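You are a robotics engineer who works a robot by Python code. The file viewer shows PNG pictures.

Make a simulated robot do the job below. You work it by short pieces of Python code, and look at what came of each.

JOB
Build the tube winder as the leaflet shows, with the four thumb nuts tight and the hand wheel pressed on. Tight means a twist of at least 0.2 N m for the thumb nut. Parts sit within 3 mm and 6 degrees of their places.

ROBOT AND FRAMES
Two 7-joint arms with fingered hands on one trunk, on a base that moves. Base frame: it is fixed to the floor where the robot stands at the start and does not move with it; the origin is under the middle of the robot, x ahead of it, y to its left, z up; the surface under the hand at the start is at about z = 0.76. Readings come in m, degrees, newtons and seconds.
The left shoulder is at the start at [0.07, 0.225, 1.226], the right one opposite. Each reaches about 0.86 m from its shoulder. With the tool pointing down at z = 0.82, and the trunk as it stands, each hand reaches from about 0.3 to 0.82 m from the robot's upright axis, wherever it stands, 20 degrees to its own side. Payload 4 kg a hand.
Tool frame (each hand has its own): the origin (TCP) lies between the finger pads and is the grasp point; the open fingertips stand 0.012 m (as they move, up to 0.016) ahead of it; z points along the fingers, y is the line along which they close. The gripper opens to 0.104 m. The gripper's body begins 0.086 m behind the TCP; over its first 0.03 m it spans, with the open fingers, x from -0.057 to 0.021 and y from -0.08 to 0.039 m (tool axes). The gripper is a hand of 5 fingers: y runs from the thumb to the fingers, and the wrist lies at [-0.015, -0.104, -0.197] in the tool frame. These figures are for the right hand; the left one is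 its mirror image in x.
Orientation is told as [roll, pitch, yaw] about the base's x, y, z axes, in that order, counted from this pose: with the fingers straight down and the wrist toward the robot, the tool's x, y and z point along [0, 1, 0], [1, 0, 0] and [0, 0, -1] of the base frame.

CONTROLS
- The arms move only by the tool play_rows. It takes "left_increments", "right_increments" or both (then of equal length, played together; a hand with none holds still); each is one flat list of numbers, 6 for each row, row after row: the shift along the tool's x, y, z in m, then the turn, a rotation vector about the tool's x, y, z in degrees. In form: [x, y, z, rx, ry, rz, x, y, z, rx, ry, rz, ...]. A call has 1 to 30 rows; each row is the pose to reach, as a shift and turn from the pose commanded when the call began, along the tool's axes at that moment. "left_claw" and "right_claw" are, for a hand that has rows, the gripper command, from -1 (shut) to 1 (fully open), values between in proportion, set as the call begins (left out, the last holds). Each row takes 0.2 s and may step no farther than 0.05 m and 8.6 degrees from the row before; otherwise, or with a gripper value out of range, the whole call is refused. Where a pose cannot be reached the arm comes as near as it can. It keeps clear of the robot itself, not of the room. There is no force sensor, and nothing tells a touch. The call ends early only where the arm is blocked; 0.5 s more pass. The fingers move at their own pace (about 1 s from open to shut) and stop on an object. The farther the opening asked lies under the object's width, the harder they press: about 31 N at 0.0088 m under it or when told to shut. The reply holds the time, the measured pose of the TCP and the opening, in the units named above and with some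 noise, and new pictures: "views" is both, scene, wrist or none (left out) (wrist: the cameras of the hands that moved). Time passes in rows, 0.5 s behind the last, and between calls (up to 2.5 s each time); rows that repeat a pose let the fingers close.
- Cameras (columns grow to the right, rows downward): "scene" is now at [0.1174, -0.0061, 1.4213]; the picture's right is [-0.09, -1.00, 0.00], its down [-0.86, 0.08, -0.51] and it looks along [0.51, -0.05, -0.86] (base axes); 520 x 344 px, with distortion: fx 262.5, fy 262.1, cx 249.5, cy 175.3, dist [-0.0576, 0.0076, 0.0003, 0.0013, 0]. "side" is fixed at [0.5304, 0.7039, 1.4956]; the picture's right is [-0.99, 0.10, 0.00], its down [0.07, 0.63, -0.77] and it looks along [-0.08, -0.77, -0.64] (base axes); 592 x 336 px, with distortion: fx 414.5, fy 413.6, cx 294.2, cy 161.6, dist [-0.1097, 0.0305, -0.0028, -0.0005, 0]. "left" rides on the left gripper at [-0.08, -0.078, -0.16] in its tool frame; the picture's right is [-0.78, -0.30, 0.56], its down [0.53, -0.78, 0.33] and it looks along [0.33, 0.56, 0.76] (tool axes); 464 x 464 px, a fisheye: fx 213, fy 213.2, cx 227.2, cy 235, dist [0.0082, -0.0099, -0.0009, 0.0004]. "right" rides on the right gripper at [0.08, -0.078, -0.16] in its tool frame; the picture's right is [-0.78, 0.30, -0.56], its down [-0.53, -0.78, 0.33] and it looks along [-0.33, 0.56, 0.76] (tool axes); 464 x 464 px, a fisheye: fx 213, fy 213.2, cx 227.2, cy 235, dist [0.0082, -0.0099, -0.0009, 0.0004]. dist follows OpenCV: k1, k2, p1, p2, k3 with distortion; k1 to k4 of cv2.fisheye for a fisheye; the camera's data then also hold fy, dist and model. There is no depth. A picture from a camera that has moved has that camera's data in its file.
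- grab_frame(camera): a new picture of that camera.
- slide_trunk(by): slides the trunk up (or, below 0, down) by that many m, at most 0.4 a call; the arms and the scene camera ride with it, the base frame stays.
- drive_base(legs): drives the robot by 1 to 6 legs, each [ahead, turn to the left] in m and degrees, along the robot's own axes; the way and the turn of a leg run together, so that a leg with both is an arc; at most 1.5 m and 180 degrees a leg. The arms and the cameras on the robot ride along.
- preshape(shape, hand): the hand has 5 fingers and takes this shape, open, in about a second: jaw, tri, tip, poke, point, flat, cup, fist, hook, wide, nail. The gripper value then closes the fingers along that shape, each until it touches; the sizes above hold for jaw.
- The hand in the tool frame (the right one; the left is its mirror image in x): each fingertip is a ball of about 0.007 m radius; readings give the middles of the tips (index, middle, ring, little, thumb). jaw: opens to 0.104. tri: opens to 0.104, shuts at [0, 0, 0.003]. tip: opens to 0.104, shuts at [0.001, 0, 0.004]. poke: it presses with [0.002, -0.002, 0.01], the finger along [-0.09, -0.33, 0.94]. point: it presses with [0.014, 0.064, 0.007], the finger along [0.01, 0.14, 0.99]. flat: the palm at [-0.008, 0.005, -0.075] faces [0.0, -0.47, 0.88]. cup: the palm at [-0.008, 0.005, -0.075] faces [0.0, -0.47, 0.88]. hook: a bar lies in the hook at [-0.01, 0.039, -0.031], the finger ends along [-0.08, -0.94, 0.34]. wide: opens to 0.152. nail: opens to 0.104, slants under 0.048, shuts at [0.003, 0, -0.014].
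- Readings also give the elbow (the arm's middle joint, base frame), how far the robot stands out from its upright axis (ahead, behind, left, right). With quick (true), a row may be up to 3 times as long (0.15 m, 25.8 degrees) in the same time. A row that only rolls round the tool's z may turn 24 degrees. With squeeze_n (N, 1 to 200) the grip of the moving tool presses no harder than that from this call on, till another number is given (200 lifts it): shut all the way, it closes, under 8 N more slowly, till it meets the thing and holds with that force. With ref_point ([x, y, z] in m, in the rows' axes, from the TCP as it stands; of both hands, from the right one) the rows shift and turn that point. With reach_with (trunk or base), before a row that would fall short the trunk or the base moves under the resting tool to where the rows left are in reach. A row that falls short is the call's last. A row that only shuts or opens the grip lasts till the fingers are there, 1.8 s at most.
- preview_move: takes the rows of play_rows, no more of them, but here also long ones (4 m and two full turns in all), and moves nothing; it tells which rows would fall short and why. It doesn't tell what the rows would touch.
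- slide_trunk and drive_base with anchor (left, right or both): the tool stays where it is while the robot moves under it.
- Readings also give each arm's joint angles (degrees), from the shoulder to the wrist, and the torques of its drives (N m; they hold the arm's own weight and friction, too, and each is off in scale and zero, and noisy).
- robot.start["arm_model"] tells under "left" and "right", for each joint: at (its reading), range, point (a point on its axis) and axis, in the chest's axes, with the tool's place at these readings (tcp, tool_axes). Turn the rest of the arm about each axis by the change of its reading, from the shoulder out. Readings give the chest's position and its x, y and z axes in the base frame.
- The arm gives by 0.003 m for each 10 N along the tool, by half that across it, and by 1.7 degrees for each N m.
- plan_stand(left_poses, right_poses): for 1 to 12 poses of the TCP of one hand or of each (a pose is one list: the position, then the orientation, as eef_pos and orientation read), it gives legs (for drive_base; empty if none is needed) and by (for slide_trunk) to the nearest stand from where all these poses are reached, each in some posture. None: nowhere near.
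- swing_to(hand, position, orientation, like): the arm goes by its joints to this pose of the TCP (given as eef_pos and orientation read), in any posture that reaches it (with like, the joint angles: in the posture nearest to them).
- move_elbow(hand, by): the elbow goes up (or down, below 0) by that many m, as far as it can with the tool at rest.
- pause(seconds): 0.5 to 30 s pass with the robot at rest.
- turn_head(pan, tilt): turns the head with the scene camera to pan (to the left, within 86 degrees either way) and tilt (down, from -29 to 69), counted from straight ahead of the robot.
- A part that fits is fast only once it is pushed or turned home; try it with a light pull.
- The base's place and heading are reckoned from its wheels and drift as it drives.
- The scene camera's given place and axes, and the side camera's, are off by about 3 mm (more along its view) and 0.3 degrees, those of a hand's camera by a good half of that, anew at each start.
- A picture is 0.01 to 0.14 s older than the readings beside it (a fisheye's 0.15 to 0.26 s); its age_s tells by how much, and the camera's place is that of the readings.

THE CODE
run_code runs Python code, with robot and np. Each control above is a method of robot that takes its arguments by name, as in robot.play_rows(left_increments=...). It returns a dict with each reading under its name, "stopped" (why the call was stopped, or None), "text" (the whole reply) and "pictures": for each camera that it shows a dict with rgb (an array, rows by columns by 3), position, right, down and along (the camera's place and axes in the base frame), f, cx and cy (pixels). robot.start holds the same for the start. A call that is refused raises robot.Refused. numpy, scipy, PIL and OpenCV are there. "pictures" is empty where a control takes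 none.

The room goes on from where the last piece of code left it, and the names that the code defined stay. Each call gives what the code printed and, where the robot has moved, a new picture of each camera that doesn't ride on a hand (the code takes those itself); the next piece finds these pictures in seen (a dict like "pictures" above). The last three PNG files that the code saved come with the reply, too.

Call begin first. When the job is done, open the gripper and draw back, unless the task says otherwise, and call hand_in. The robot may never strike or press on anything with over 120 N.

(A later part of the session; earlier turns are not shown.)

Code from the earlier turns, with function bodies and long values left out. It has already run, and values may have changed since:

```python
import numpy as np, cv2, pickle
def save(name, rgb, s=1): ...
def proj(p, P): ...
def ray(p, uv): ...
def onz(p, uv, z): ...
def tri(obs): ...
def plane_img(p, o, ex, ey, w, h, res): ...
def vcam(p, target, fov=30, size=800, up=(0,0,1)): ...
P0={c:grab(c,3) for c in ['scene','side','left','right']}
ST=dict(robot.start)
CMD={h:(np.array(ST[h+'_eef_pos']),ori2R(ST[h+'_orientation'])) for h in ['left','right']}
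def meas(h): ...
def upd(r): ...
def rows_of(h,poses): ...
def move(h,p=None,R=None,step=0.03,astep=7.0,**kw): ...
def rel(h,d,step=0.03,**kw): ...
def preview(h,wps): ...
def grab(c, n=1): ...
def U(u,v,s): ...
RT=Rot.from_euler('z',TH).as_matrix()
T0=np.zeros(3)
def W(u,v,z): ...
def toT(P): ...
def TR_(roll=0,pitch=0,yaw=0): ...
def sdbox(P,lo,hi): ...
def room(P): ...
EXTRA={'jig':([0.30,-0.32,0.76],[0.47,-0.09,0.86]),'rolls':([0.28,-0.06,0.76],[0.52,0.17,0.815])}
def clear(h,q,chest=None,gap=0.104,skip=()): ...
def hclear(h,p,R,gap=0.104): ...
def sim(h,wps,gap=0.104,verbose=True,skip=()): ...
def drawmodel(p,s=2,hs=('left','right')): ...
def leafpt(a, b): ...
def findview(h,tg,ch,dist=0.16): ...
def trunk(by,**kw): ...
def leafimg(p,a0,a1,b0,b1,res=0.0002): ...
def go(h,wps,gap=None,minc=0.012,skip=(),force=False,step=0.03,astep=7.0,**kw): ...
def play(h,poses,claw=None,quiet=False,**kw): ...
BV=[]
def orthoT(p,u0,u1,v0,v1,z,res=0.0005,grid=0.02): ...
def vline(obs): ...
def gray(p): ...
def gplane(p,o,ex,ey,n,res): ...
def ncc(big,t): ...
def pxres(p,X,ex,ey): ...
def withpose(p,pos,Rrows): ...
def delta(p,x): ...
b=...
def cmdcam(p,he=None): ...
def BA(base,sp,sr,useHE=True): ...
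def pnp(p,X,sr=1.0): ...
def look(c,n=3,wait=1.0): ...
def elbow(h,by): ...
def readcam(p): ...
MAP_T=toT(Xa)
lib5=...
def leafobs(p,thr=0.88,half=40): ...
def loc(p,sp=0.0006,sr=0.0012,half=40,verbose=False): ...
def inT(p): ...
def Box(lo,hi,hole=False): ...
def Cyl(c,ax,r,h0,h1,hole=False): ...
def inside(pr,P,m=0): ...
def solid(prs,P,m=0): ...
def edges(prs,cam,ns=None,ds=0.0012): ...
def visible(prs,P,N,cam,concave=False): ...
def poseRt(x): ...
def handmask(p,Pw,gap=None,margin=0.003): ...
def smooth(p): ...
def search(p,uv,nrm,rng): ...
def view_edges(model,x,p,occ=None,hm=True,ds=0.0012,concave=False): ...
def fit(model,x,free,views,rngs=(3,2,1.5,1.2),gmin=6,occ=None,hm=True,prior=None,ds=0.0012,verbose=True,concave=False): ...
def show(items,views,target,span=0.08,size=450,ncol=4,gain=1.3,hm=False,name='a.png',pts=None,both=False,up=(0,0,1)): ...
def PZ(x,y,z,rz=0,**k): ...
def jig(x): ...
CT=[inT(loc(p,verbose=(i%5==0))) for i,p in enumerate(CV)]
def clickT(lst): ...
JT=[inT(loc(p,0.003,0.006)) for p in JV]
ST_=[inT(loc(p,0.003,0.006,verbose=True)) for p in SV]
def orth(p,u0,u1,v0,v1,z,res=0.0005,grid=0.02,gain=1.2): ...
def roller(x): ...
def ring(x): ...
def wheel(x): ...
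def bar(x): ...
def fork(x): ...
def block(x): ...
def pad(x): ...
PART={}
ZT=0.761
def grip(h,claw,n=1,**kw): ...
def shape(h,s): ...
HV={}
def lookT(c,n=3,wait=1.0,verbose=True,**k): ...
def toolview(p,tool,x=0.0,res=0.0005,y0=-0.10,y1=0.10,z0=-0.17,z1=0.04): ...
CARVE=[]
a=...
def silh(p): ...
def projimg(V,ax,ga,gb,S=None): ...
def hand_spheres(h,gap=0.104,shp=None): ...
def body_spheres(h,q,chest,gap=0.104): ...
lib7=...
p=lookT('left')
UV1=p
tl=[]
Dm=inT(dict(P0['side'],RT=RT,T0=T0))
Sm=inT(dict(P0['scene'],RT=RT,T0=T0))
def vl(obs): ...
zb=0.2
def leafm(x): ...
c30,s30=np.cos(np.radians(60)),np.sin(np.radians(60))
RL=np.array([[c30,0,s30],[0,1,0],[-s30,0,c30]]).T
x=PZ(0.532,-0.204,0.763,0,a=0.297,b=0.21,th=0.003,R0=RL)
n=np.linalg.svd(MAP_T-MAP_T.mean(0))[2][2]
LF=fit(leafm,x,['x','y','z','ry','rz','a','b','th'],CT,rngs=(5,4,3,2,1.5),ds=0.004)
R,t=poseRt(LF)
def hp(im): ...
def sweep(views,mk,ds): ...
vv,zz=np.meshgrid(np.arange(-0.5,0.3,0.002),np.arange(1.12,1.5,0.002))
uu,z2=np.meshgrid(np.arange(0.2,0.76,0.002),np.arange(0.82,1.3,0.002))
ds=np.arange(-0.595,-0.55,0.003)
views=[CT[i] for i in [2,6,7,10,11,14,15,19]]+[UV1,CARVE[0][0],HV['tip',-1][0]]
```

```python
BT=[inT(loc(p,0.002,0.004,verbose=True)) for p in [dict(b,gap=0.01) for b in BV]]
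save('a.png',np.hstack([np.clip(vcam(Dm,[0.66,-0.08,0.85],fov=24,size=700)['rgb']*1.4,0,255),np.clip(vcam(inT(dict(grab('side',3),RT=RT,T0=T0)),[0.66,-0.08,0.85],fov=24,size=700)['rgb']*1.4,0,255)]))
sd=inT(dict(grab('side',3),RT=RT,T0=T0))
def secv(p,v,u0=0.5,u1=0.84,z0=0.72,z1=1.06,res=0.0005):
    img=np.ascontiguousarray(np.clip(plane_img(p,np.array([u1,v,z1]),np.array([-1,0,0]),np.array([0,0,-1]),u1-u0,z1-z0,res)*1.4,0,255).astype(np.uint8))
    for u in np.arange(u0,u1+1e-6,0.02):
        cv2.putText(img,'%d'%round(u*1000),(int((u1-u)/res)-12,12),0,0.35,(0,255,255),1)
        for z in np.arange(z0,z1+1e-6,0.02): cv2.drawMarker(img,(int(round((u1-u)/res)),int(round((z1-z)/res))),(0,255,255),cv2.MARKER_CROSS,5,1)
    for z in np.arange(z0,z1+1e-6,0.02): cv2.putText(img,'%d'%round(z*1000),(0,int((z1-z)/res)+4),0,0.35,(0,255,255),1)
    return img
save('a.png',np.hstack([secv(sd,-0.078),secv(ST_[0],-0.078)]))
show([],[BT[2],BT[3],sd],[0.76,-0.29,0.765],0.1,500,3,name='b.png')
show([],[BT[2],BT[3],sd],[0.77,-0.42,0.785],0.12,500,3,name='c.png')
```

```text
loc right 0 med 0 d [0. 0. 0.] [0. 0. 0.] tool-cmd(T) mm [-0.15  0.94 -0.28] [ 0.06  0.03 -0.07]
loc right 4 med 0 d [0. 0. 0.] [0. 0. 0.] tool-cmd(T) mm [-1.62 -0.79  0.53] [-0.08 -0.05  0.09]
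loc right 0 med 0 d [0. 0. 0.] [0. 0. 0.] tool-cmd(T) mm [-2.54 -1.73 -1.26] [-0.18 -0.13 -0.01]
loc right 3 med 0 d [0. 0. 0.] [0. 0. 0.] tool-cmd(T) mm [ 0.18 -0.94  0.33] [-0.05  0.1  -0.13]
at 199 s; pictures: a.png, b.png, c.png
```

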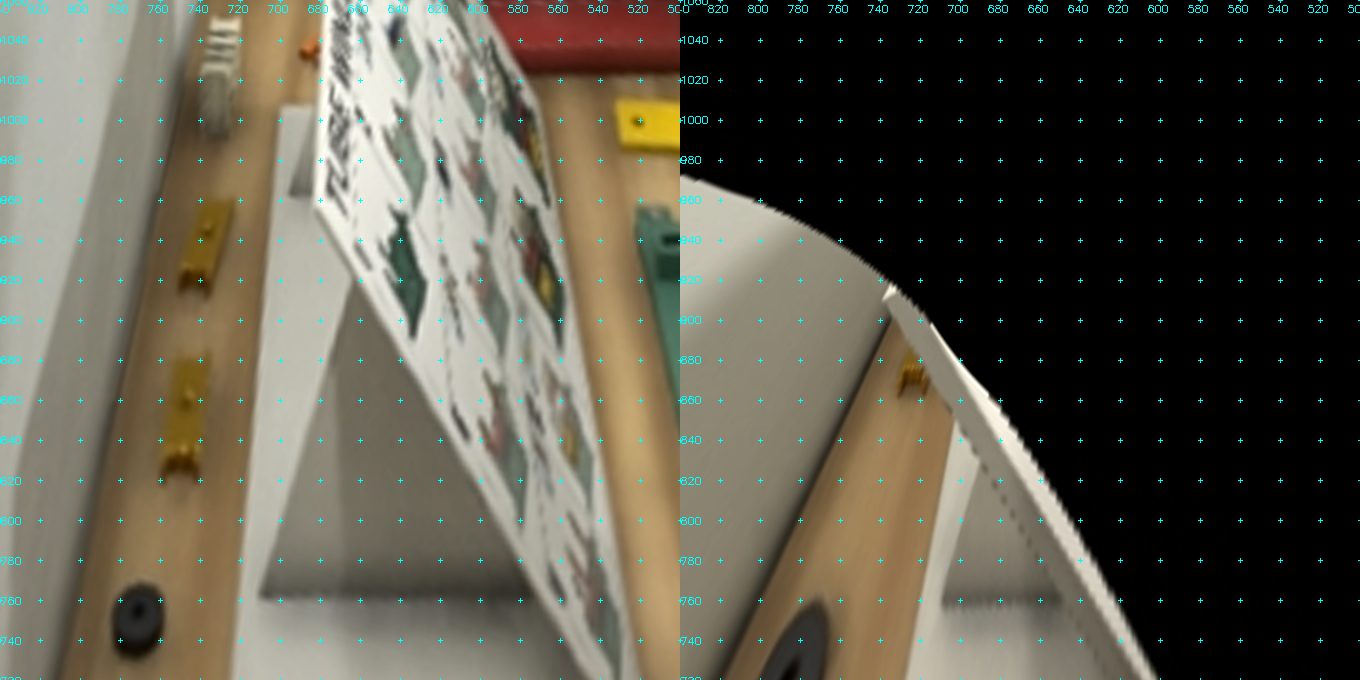

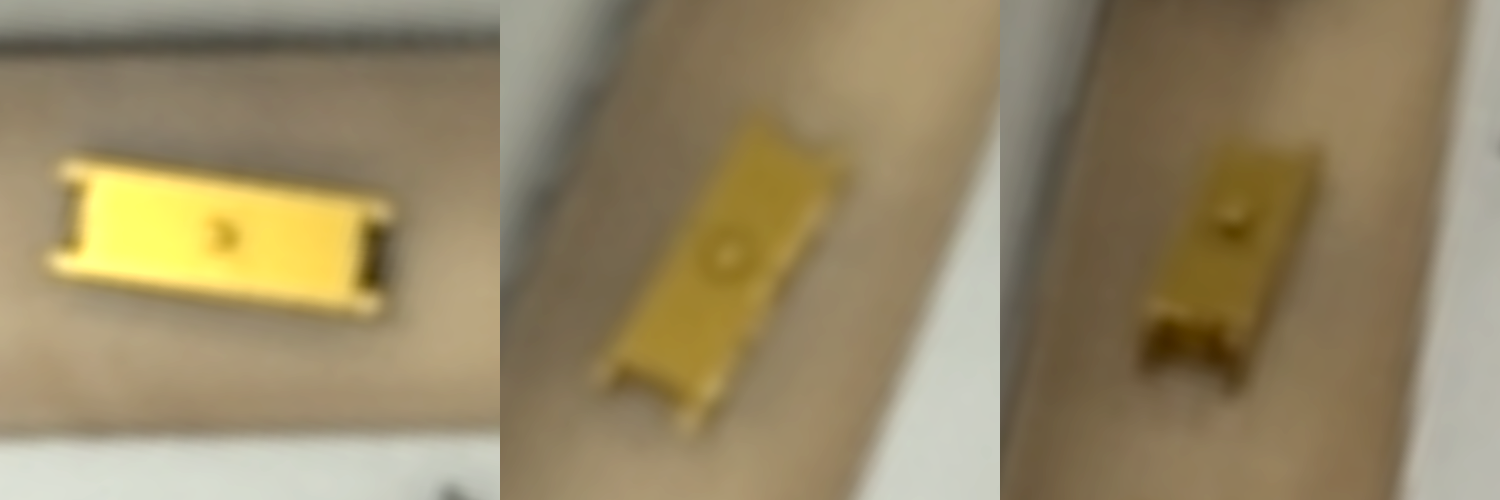

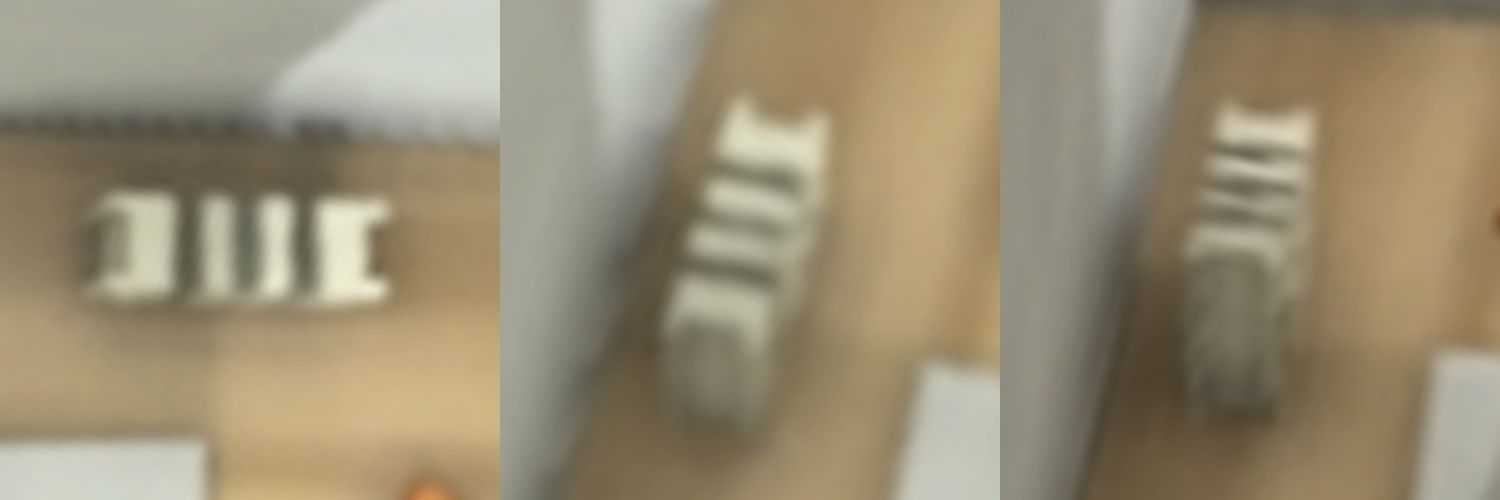

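```python
lib8 = r'''
WALL=0.803
def sdseg2(P,a,b):
    a=np.array(a);b=np.array(b); t=np.clip((P-a)@(b-a)/((b-a)@(b-a)),0,1); return np.linalg.norm(P-a-t[...,None]*(b-a),axis=-1)
def roomT(Q):
    out={}
    out['back']=WALL-Q[...,0]; out['rwall']=Q[...,1]+0.568
    out['table']=sdbox(Q,[0.25,-0.565,0.72],[0.8,0.173,0.761])
    out['oven']=np.minimum(sdbox(Q,[0.405,0.245,0.7],[0.76,0.75,1.002]),sdbox(Q,[0.37,0.33,0.9],[0.45,0.7,0.99]))
    out['cab']=sdbox(Q,[0.33,0.215,0.0],[0.8,0.9,0.755])
    Rl,tl=poseRt(LF); Lq=(Q-tl)@Rl
    out['leaf']=sdbox(Lq,[0,-0.21,-0.004],[0.300,0.21,0])
    g=[]
    for v,u in [(-0.078,0.712),(-0.332,0.715)]:
        d=np.maximum((Q[...,0]-u)*0.955+(Q[...,2]-0.763)*0.296,Lq[...,2]); dv=np.abs(Q[...,1]-v)-0.002
        g.append(np.hypot(np.maximum(d,0),np.maximum(dv,0))+np.minimum(np.maximum(d,dv),0))
    out['gus']=np.minimum(*g)
    for k,bs in EXTRA.items(): out[k]=np.min([sdbox(Q,lo,hi) for lo,hi in bs],0)
    return out
def room(P): return roomT(toT(P))
def bx(u,v,a,b,z): return ([u-a,v-b,0.76],[u+a,v+b,z])
'''
open('lib8.py','w').write(lib8); exec(lib8)
JU,JV_=0.378,-0.1969
EXTRA={'jig':[bx(JU+a,JV_+b,0.008,0.007,0.873) for a in(-.036,.036) for b in(-.084,.084)]+[bx(JU+.082,JV_+b,0.017,0.009,0.792) for b in(-.06,.06)]+[bx(JU-.054,JV_+b,0.008,0.008,0.811) for b in(-.042,.042)]+[bx(JU,JV_+b,0.036,0.007,0.786) for b in(-.084,.084)]+[bx(0.389,JV_,0.093,0.1,0.771)],
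'rolls':[bx(0.40,0.094,0.11,0.058,0.795),bx(0.392,0.0096,0.07,0.005,0.783),bx(0.392,-0.0327,0.07,0.022,0.815)],
'tray':[bx(0.53,-0.50,0.115,0.048,0.79)],'blockA':[bx(0.696,0.123,0.034,0.012,0.815)],'blockB':[bx(0.768,-0.417,0.012,0.034,0.815)]}
go('left',[(W(0.36,0.0,0.93),TR_(0,0,-20)),(W(0.55,0.13,0.90),TR_(0,-10,0))])
elbow('left',0.05)
AV=[]
for pos,o in [((0.65,0.16,0.87),(5,-20,5)),((0.72,0.16,0.87),(0,-10,10)),((0.66,0.10,0.885),(-20,-15,-15))]:
    try: go('left',[(W(*pos),TR_(*o))],minc=0.01); AV.append(lookT('left'))
    except RuntimeError: pass
save('a.png',np.hstack([p['rgb'] for p in AV])*1.3,1.4)
```

```text
left pos [0.5172 0.2293 0.9012] ori [  0.2 -10.1  10.3] err mm [0.5 0.3 1.2] deg [ 0.2 -0.1 -0.3] gap 0.0095 q [30.1, 49.4, -61.4, 112.7, 3.6, -68.9, 76.8] elb [0.191, 0.4638, 1.1195] t 202.1
left pos [0.5173 0.2284 0.8996] ori [  0.2 -10.2  10.3] err mm [ 0.6 -0.6 -0.4] deg [ 0.2 -0.2 -0.3] gap 0.0095 q [48.1, 52.8, -84.0, 112.8, 6.1, -68.1, 90.3] elb [0.2322, 0.4734, 1.1667] t 203.2
{'oven': 0.059}
left pos [0.6107 0.276  0.8704] ori [  5.4 -20.2  15.3] err mm [ 1.2 -0.8  0.4] deg [ 0.4 -0.1 -0.2] gap 0.0095 q [48.3, 44.0, -83.4, 90.7, -4.4, -63.3, 93.6] elb [0.2572, 0.4413, 1.1436] t 204.4
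  near: {'oven': 0.018}
loc left 0 med 0 d [0. 0. 0.] [0. 0. 0.] tool-cmd(T) mm [ 0.2  -0.77 -0.52] [ 0.24 -0.14 -0.33]
left pos [0.6786 0.2918 0.8688] ori [ 0.3 -9.8 20.5] err mm [ 0.3  2.1 -1.2] deg [ 0.2  0.3 -0. ] gap 0.0095 q [55.6, 37.0, -80.5, 70.4, 17.5, -52.0, 81.4] elb [0.2995, 0.4092, 1.1575] t 206.9
  near: {'oven': 0.026}
loc left 0 med 0 d [0. 0. 0.] [0. 0. 0.] tool-cmd(T) mm [ 1.86  1.67 -1.26] [0.23 0.22 0.14]
NOT MOVED: clearance {'oven': 0.002} ik err 3.809745453346729e-05 [ 52.  49. -84.  81.  23. -14.  75.]
at 208 s; pictures: scene, side, a.png
```

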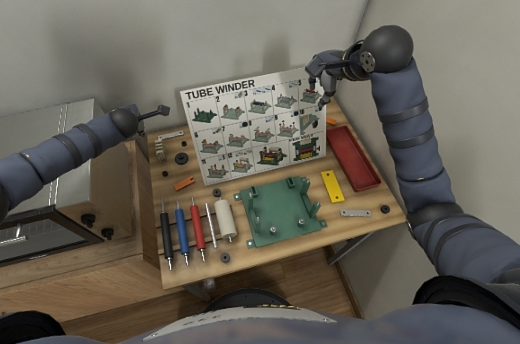

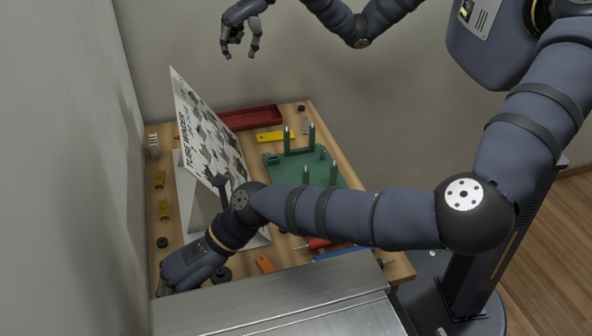

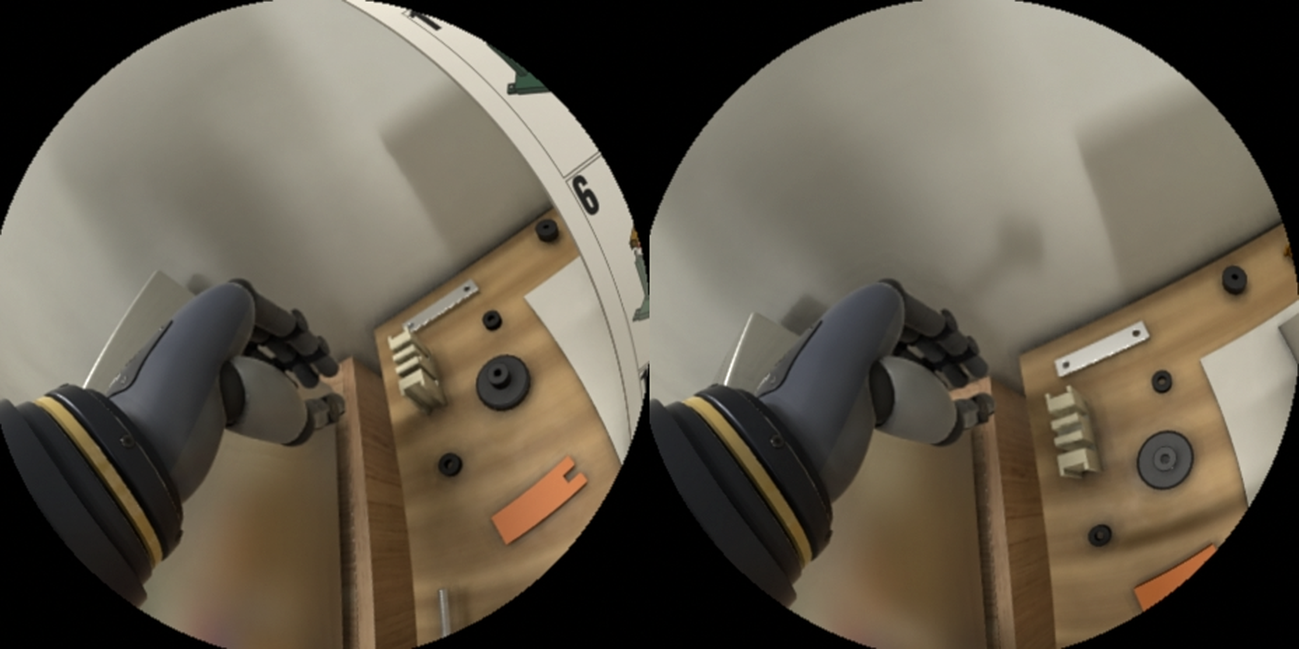

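```python
VA=AV+[ST_[1],ST_[2],CT[8],CT[9],CT[7],CT[5]]
x=PZ(0.696,0.123,ZT,0,a=0.033,b=0.0105,h=0.05,ai=0.028,bi=0.007,su=0.0135,sw=0.0035,z1=0.018,z2=0.032)
PART['blockA']=(block,fit(block,x,['x','y','rz','a','b','h','ai','bi','su','sw','z1','z2'],VA,rngs=(3,2,1.5,1,1),gmin=5))
PART['wheel']=(wheel,fit(wheel,PZ(0.651,0.062,ZT,r=0.022,h=0.008,rh=0.008,hh=0.02,ri=0.003),['x','y','r','h','rh','hh','ri'],VA,gmin=4))
PART['buf1']=(ring,fit(ring,PZ(0.714,0.044,ZT,r=0.0085,h=0.01,ri=0.004),['x','y','r','h','ri'],VA,gmin=4))
PART['buf2']=(ring,fit(ring,PZ(0.607,0.123,ZT,r=0.0085,h=0.01,ri=0.004),['x','y','r','h','ri'],VA,gmin=4))
PART['bar1']=(bar,fit(bar,PZ(0.765,0.086,ZT,90,a=0.047,b=0.009,h=0.005,d=0.036,ri=0.0035),['x','y','rz','a','b','h','d','ri'],VA))
PART['fork1']=(fork,fit(fork,PZ(0.551,0.066,ZT,-74,a=0.034,b=0.012,h=0.006,nd=0.012,nw=0.0035),['x','y','rz','a','b','h','nd','nw'],VA))
PART['nut3']=(ring,fit(ring,PZ(0.768,-0.06,ZT,r=0.0125,h=0.012,ri=0.003),['x','y','r','h'],AV+[BT[3]]))
a=show([PART['blockA']],AV+[ST_[2],CT[9]],[0.696,0.123,0.785],0.10,450,4,name=None,gain=1.6); b=show([],AV+[ST_[2],CT[9]],[0.696,0.123,0.785],0.10,450,4,name=None,gain=1.6)
save('a.png',np.vstack([a,b]))
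show([PART[k] for k in ['wheel','buf1','buf2','bar1','fork1']],AV,[0.66,0.08,0.765],0.26,850,2,name='b.png',gain=1.7)
```

```text
fit n 4096 med 0.42 x=693.43(0.13) y=124.51(0.07) rz=-0.33(0.15) a=32.27(0.16) b=9.78(0.06) h=51.01(0.16) ai=22.13(0.21) bi=7.98(0.11) su=13.22(0.10) sw=3.82(0.08) z1=22.96(0.96) z2=32.90(1.19)
fit n 1866 med 0.3 x=655.05(0.09) y=63.41(0.06) r=23.55(0.06) h=1.30(0.21) rh=8.35(0.11) hh=21.21(0.24) ri=2.74(0.21)
Traceback (most recent call last):
  File "code45", line 6, in <module>
    PART['buf1']=(ring,fit(ring,PZ(0.714,0.044,ZT,r=0.0085,h=0.01,ri=0.004),['x','y','r','h','ri'],VA,gmin=4))
                       ~~~^^^^^^^^^^^^^^^^^^^^^^^^^^^^^^^^^^^^^^^^^^^^^^^^^^^^^^^^^^^^^^^^^^^^^^^^^^^^^^^^^^^
ValueError: need at least one array to concatenate
at 208 s; pictures: none, as the robot has not moved
```

```python
a=show([PART['blockA']],AV+[ST_[2],CT[9]],[0.694,0.124,0.785],0.10,450,4,name=None,gain=1.6); b=show([],AV+[ST_[2],CT[9]],[0.694,0.124,0.785],0.10,450,4,name=None,gain=1.6)
save('a.png',np.vstack([a,b]))
vs=AV+[ST_[1],ST_[2]]
save('b.png',np.vstack([show([],vs,t,s,400,4,name=None,gain=3) for t,s in [([0.653,0.063,0.77],0.07),([0.714,0.045,0.766],0.04),([0.607,0.124,0.766],0.04)]]))
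```

```text
at 208 s; pictures: a.png, b.png
```

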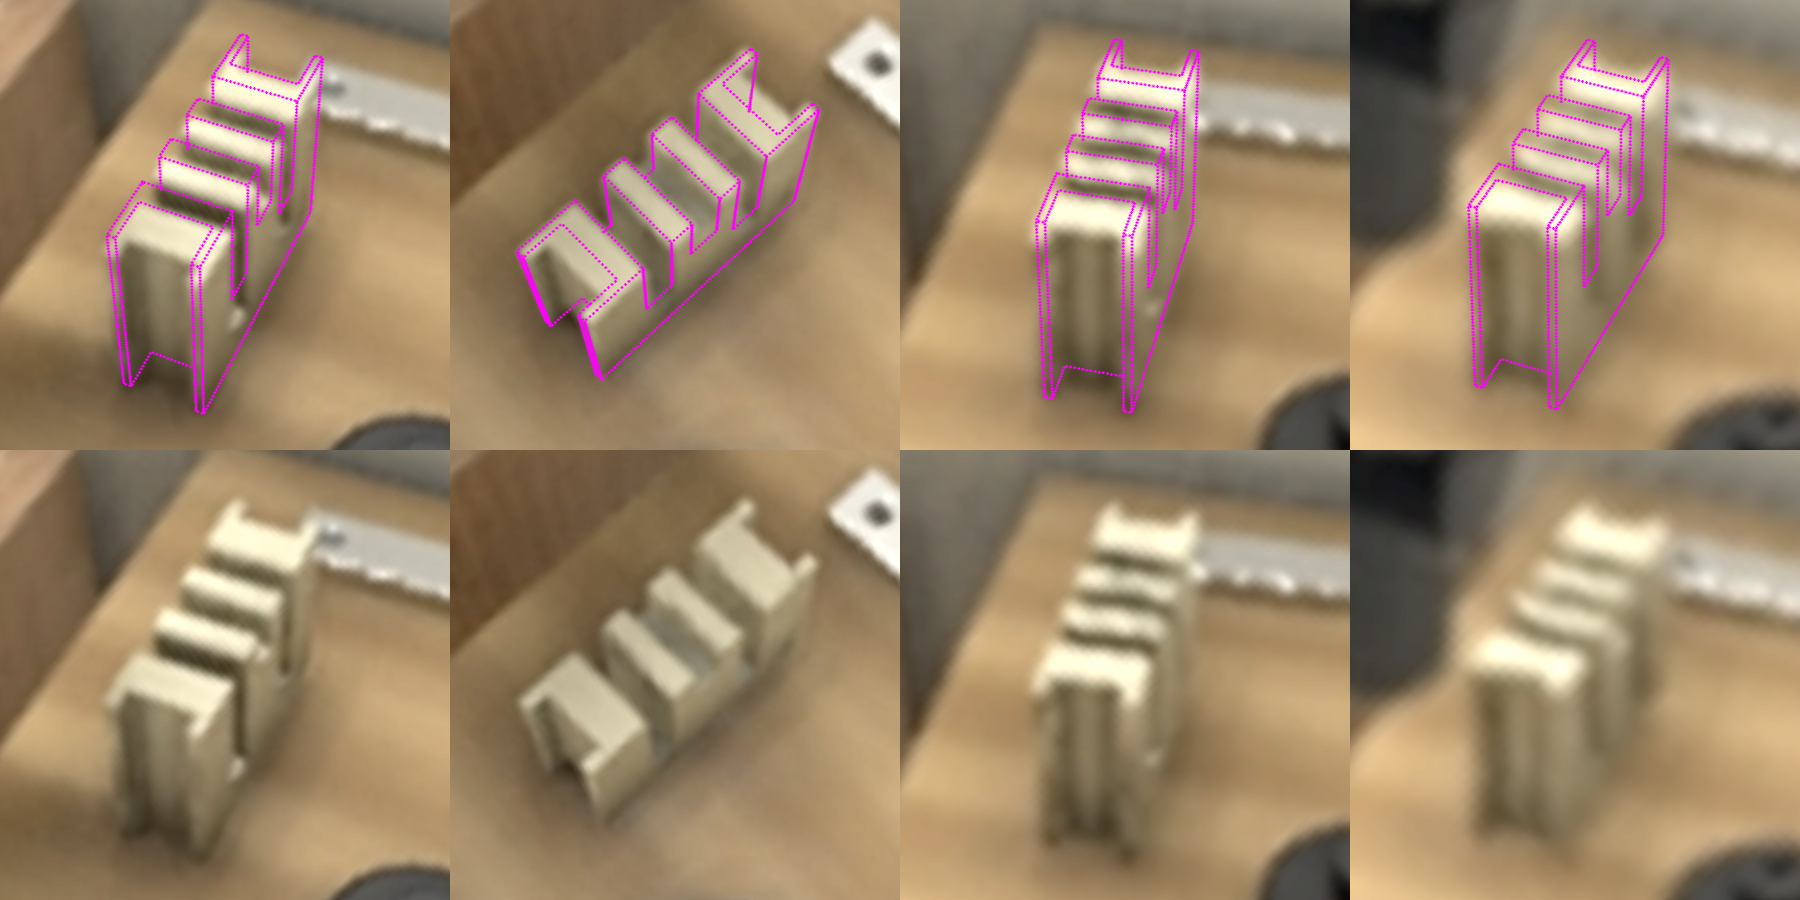

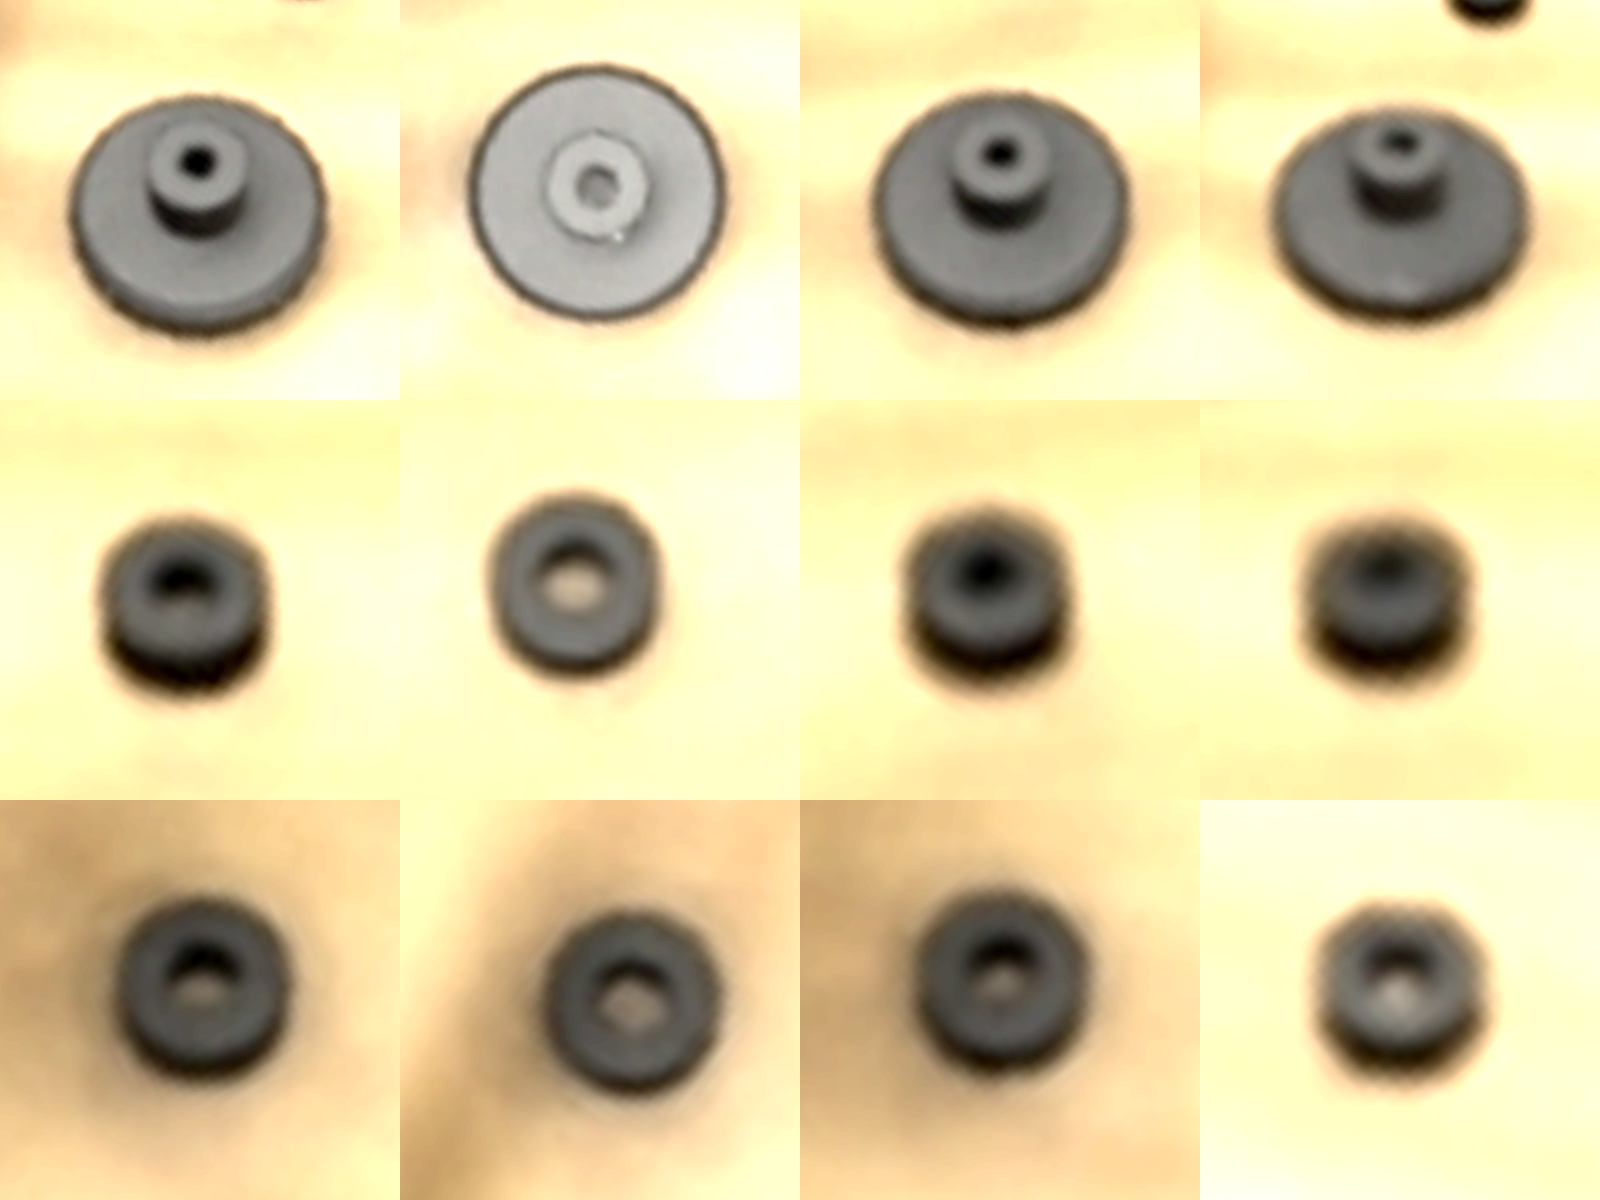

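```python
def vc(p,target,span,size,up=(0,0,1)):
    dist=np.linalg.norm(np.asarray(target)-p['position']); d=(np.asarray(target)-p['position'])/dist
    return vcam(p,target,fov=2*np.degrees(np.arctan(span/2/dist)),size=size,up=up if abs(d@np.array(up))<0.97 else (1,0,0))
v0,v1=[vc(p,[0.694,0.124,0.785],0.10,450) for p in AV]
for a,b in [((108,244),(70,252)),((198,278),(140,320)),((238,53),(298,53)),((312,75),(365,110))]: print(clickT([(v0,a),(v1,b)]))
x=PZ(0.6955,0.1245,ZT,0,a=0.033,b=0.0100,h=0.048,ai=0.028,bi=0.007,su=0.013,sw=0.0035,z1=0.013,z2=0.032)
PART['blockA']=(block,fit(block,x,['x','y','rz','a','b','h','ai','bi','su','sw','z1','z2'],AV+[ST_[1],ST_[2]],rngs=(1.5,1.2,1,1),gmin=5))
def tryfit(k,m,x,free,views,**kw):
    try: PART[k]=(m,fit(m,x,free,views,**kw))
    except Exception as e: print(k,'failed',e)
VA=AV+[ST_[1],ST_[2]]
tryfit('wheel',wheel,PZ(0.652,0.063,ZT,r=0.0225,h=0.008,rh=0.008,hh=0.021,ri=0.003),['x','y','r','h','rh','hh','ri'],VA,gmin=3,rngs=(2,1.5,1,1),prior={'h':0.0005})
tryfit('buf1',ring,PZ(0.714,0.045,ZT,r=0.0085,h=0.009,ri=0.004),['x','y','r','h','ri'],VA,gmin=3,rngs=(2,1.5,1,1),prior={'h':0.0005,'ri':0.0005})
tryfit('buf2',ring,PZ(0.607,0.125,ZT,r=0.0085,h=0.009,ri=0.004),['x','y','r','h','ri'],VA,gmin=3,rngs=(2,1.5,1,1),prior={'h':0.0005,'ri':0.0005})
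tryfit('bar1',bar,PZ(0.766,0.087,ZT,90,a=0.047,b=0.009,h=0.005,d=0.036,ri=0.0035),['x','y','rz','a','b','h','d','ri'],VA,rngs=(2,1.5,1,1))
tryfit('fork1',fork,PZ(0.551,0.067,ZT,-74,a=0.034,b=0.012,h=0.006,nd=0.012,nw=0.0035),['x','y','rz','a','b','h','nd','nw'],VA+[CT[8],CT[5],CT[7]],rngs=(2,1.5,1,1))
tryfit('nut3',ring,PZ(0.768,-0.06,ZT,r=0.0125,h=0.012,ri=0.003),['x','y'],AV+[BT[3]])
show([PART['blockA']],AV+[ST_[1],ST_[2]],[0.696,0.123,0.785],0.10,450,4,gain=1.6)
show([PART[k] for k in ['wheel','buf1','buf2','bar1','fork1'] if k in PART],AV,[0.66,0.08,0.765],0.26,850,2,name='b.png',gain=1.7)
```

```text
(array([662.1, 135. , 808.1]), array([0.1, 0.1]))
(array([662.8, 115.9, 806.1]), array([0.2, 0.2]))
(array([728. , 136. , 804.1]), array([0.4, 0.4]))
(array([729. , 117.4, 802.9]), array([0.2, 0.2]))
fit n 2401 med 0.45 x=693.14(0.12) y=124.34(0.08) rz=0.12(0.16) a=31.43(0.16) b=9.96(0.07) h=51.34(0.22) ai=26.70(0.19) bi=7.26(0.13) su=13.13(0.11) sw=3.74(0.09) z1=11.71(1.58) z2=33.99(1.76)
fit n 991 med 0.31 x=654.36(0.11) y=63.27(0.08) r=22.87(0.07) h=7.60(0.26) rh=8.02(0.13) hh=20.94(0.42) ri=3.37(0.21)
fit n 398 med 0.35 x=714.43(0.28) y=46.36(0.12) r=8.44(0.12) h=8.49(0.36) ri=3.61(0.28)
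fit n 422 med 0.27 x=608.79(0.17) y=124.59(0.13) r=8.55(0.10) h=8.54(0.36) ri=3.66(0.23)
fit n 1155 med 0.28 x=766.31(0.15) y=87.89(0.16) rz=90.90(0.18) a=46.02(0.19) b=9.65(0.09) h=5.55(0.21) d=36.32(0.26) ri=3.13(0.19)
fork1 failed need at least one array to concatenate
fit n 319 med 0.38 x=769.44(0.19) y=-58.99(0.17)
at 208 s; pictures: a.png, b.png
```

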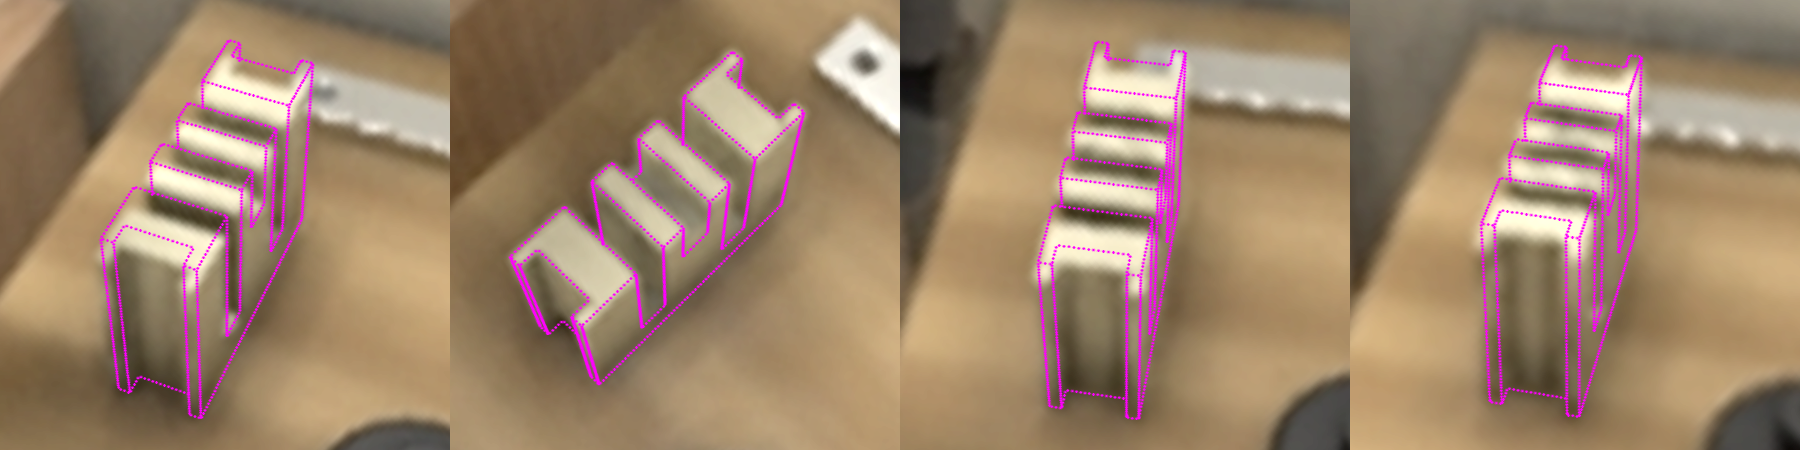

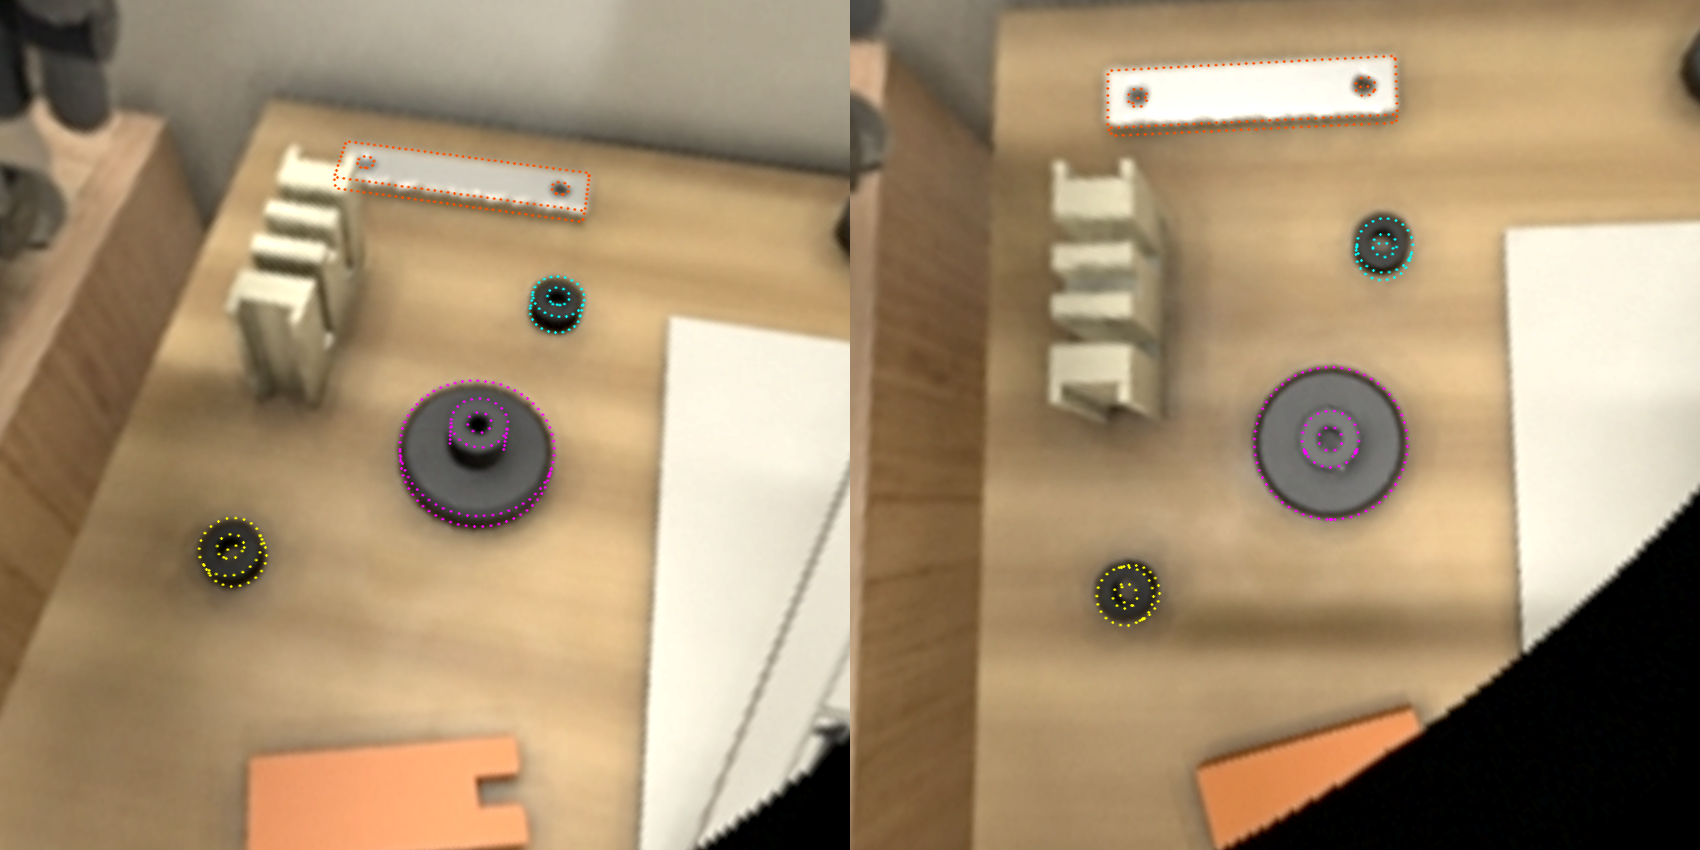

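```python
lib5=lib5.replace("for k,d in zip(free,dx): x[k]+=d","for k,d in zip(free,dx): x[k]+=d if k in('rx','ry','rz','x','y','z') else float(np.clip(d,-0.25*abs(x[k]),0.25*abs(x[k])))"); open('lib5.py','w').write(lib5); exec(lib5)
x=PZ(0.6955,0.1255,ZT,0,a=0.033,b=0.0100,h=0.0445,ai=0.028,bi=0.007,su=0.013,sw=0.0035,z1=0.012,z2=0.03)
tryfit('blockA',block,x,['x','y','rz','a','b','h','ai','bi','su','sw','z1','z2'],VA,rngs=(1.5,1.2,1,1),gmin=5)
tryfit('fork1',fork,PZ(0.5515,0.068,ZT,-74,a=0.034,b=0.012,h=0.006,nd=0.012,nw=0.0035),['x','y','rz','a','b','h','nd','nw'],VA+[CT[8],CT[5],CT[7]],rngs=(3,2,1.5,1,1))
show([PART['blockA'],PART['fork1']],AV+[ST_[1],ST_[2]],[0.696,0.123,0.785],0.10,450,4,gain=1.6)
go('left',[(W(0.68,0.14,0.96),TR_(0,-25,5))])
shape('left','tip'); grip('left',-0.95,4,quiet=True,squeeze_n=15)
go('left',[(W(0.765,0.12,0.98),TR_(0,-50,0))])
p=lookT('left',1); 
for u in np.arange(0.778,0.803,0.002):
    move('left',W(u,0.12,0.98),quiet=True); upd(robot.pause(seconds=0.5))
    e=(meas('left')[0]-CMD['left'][0])@RT; tp=np.array(ST['left_fingertips'])
    print(round(u,3),np.round(e*1000,1),np.round(tp[[0,4]]*1000,1).ravel(),ST['left_joint torques'])
    if e[0]<-0.003 or tp[0,2]<0.001: break
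save('b.png',grab('left')['rgb'],2)
go('left',[(W(0.75,0.12,0.98),None)],force=True)
```

```text
fit n 2395 med 0.36 x=694.83(0.12) y=125.80(0.08) rz=0.35(0.15) a=32.51(0.16) b=10.54(0.07) h=44.10(0.19) ai=27.47(0.19) bi=7.55(0.13) su=13.59(0.10) sw=3.41(0.08) z1=8.43(1.50) z2=31.29(1.72)
fit n 1559 med 0.17 x=555.35(0.08) y=67.77(0.10) rz=-74.00(0.14) a=32.74(0.11) b=11.97(0.07) h=6.85(0.18) nd=10.53(0.30) nw=3.40(0.15)
left pos [0.6423 0.2628 0.9615] ori [  0.1 -24.8  15.6] err mm [-0.3  0.1  1.5] deg [0.  0.2 0. ] gap 0.0095 q [54.1, 47.2, -79.5, 97.9, -1.0, -64.0, 90.9] elb [0.2661, 0.4552, 1.1736] t 209.2
left pos [0.7309 0.2599 0.9781] ori [  0.1 -49.8  10.5] err mm [ 1.   1.2 -1.9] deg [ 0.   0.2 -0. ] gap 0.0007 q [50.8, 37.7, -79.0, 77.1, -38.8, -53.1, 112.3] elb [0.2852, 0.4115, 1.1401] t 217.7
  near: {'back': 0.024, 'oven': 0.029}
loc left 0 med 0 d [0. 0. 0.] [0. 0. 0.] tool-cmd(T) mm [ 1.9   2.   -0.55] [0.01 0.15 0.09]
0.778 [ 0.6  0.7 -0.4] [-1.   8.1  4.1  0.1 -8.8  3.4] [17.06, 3.7, 5.94, 2.39, -0.69, -0.64, 0.0]
0.78 [ 0.   1.3 -0.7] [-1.   8.1  4.1  0.1 -8.8  3.4] [17.47, 2.87, 6.28, 1.93, -0.71, -0.72, 0.05]
0.782 [-0.1  2.8  0.1] [-1.   8.1  4.1  0.1 -8.8  3.4] [17.46, 2.95, 5.77, 2.46, -0.76, -0.7, 0.02]
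0.784 [-1.7  0.1 -0.3] [-1.   8.1  4.1  0.1 -8.8  3.4] [17.93, 3.83, 5.93, 2.25, -0.71, -0.68, 0.01]
0.786 [-0.8 -0.1  0.8] [-1.   8.1  4.1  0.1 -8.8  3.4] [17.52, 3.64, 5.68, 2.22, -0.69, -0.69, 0.04]
0.788 [0.3 0.2 0.5] [-1.   8.1  4.1  0.1 -8.8  3.4] [17.56, 2.86, 5.82, 2.12, -0.73, -0.68, 0.04]
0.79 [-0.3 -0.3  1.3] [-0.9  6.9  3.9  0.1 -8.8  3.4] [18.9, 3.01, 6.54, 2.07, -0.79, -0.66, 0.04]
0.792 [-1.9 -0.1  1.4] [-1.2  6.7  4.   0.1 -8.8  3.4] [19.78, 3.05, 6.9, 1.79, -0.94, -0.65, 0.1]
0.794 [-3.9 -0.3  1.2] [-0.4  6.8  2.8  0.1 -8.8  3.4] [21.53, 2.38, 7.57, 0.77, -1.16, -0.72, 0.15]
left pos [0.7155 0.2572 0.9814] ori [  0.2 -49.8  10.6] err mm [0.4 1.3 1.4] deg [0.1 0.2 0.2] gap 0.0 q [50.8, 39.5, -80.4, 81.2, -38.0, -55.9, 111.8] elb [0.2806, 0.4171, 1.1408] t 229.6
  near: {'back': 0.037, 'oven': 0.028}
at 230 s; pictures: scene, side, a.png, b.png
```

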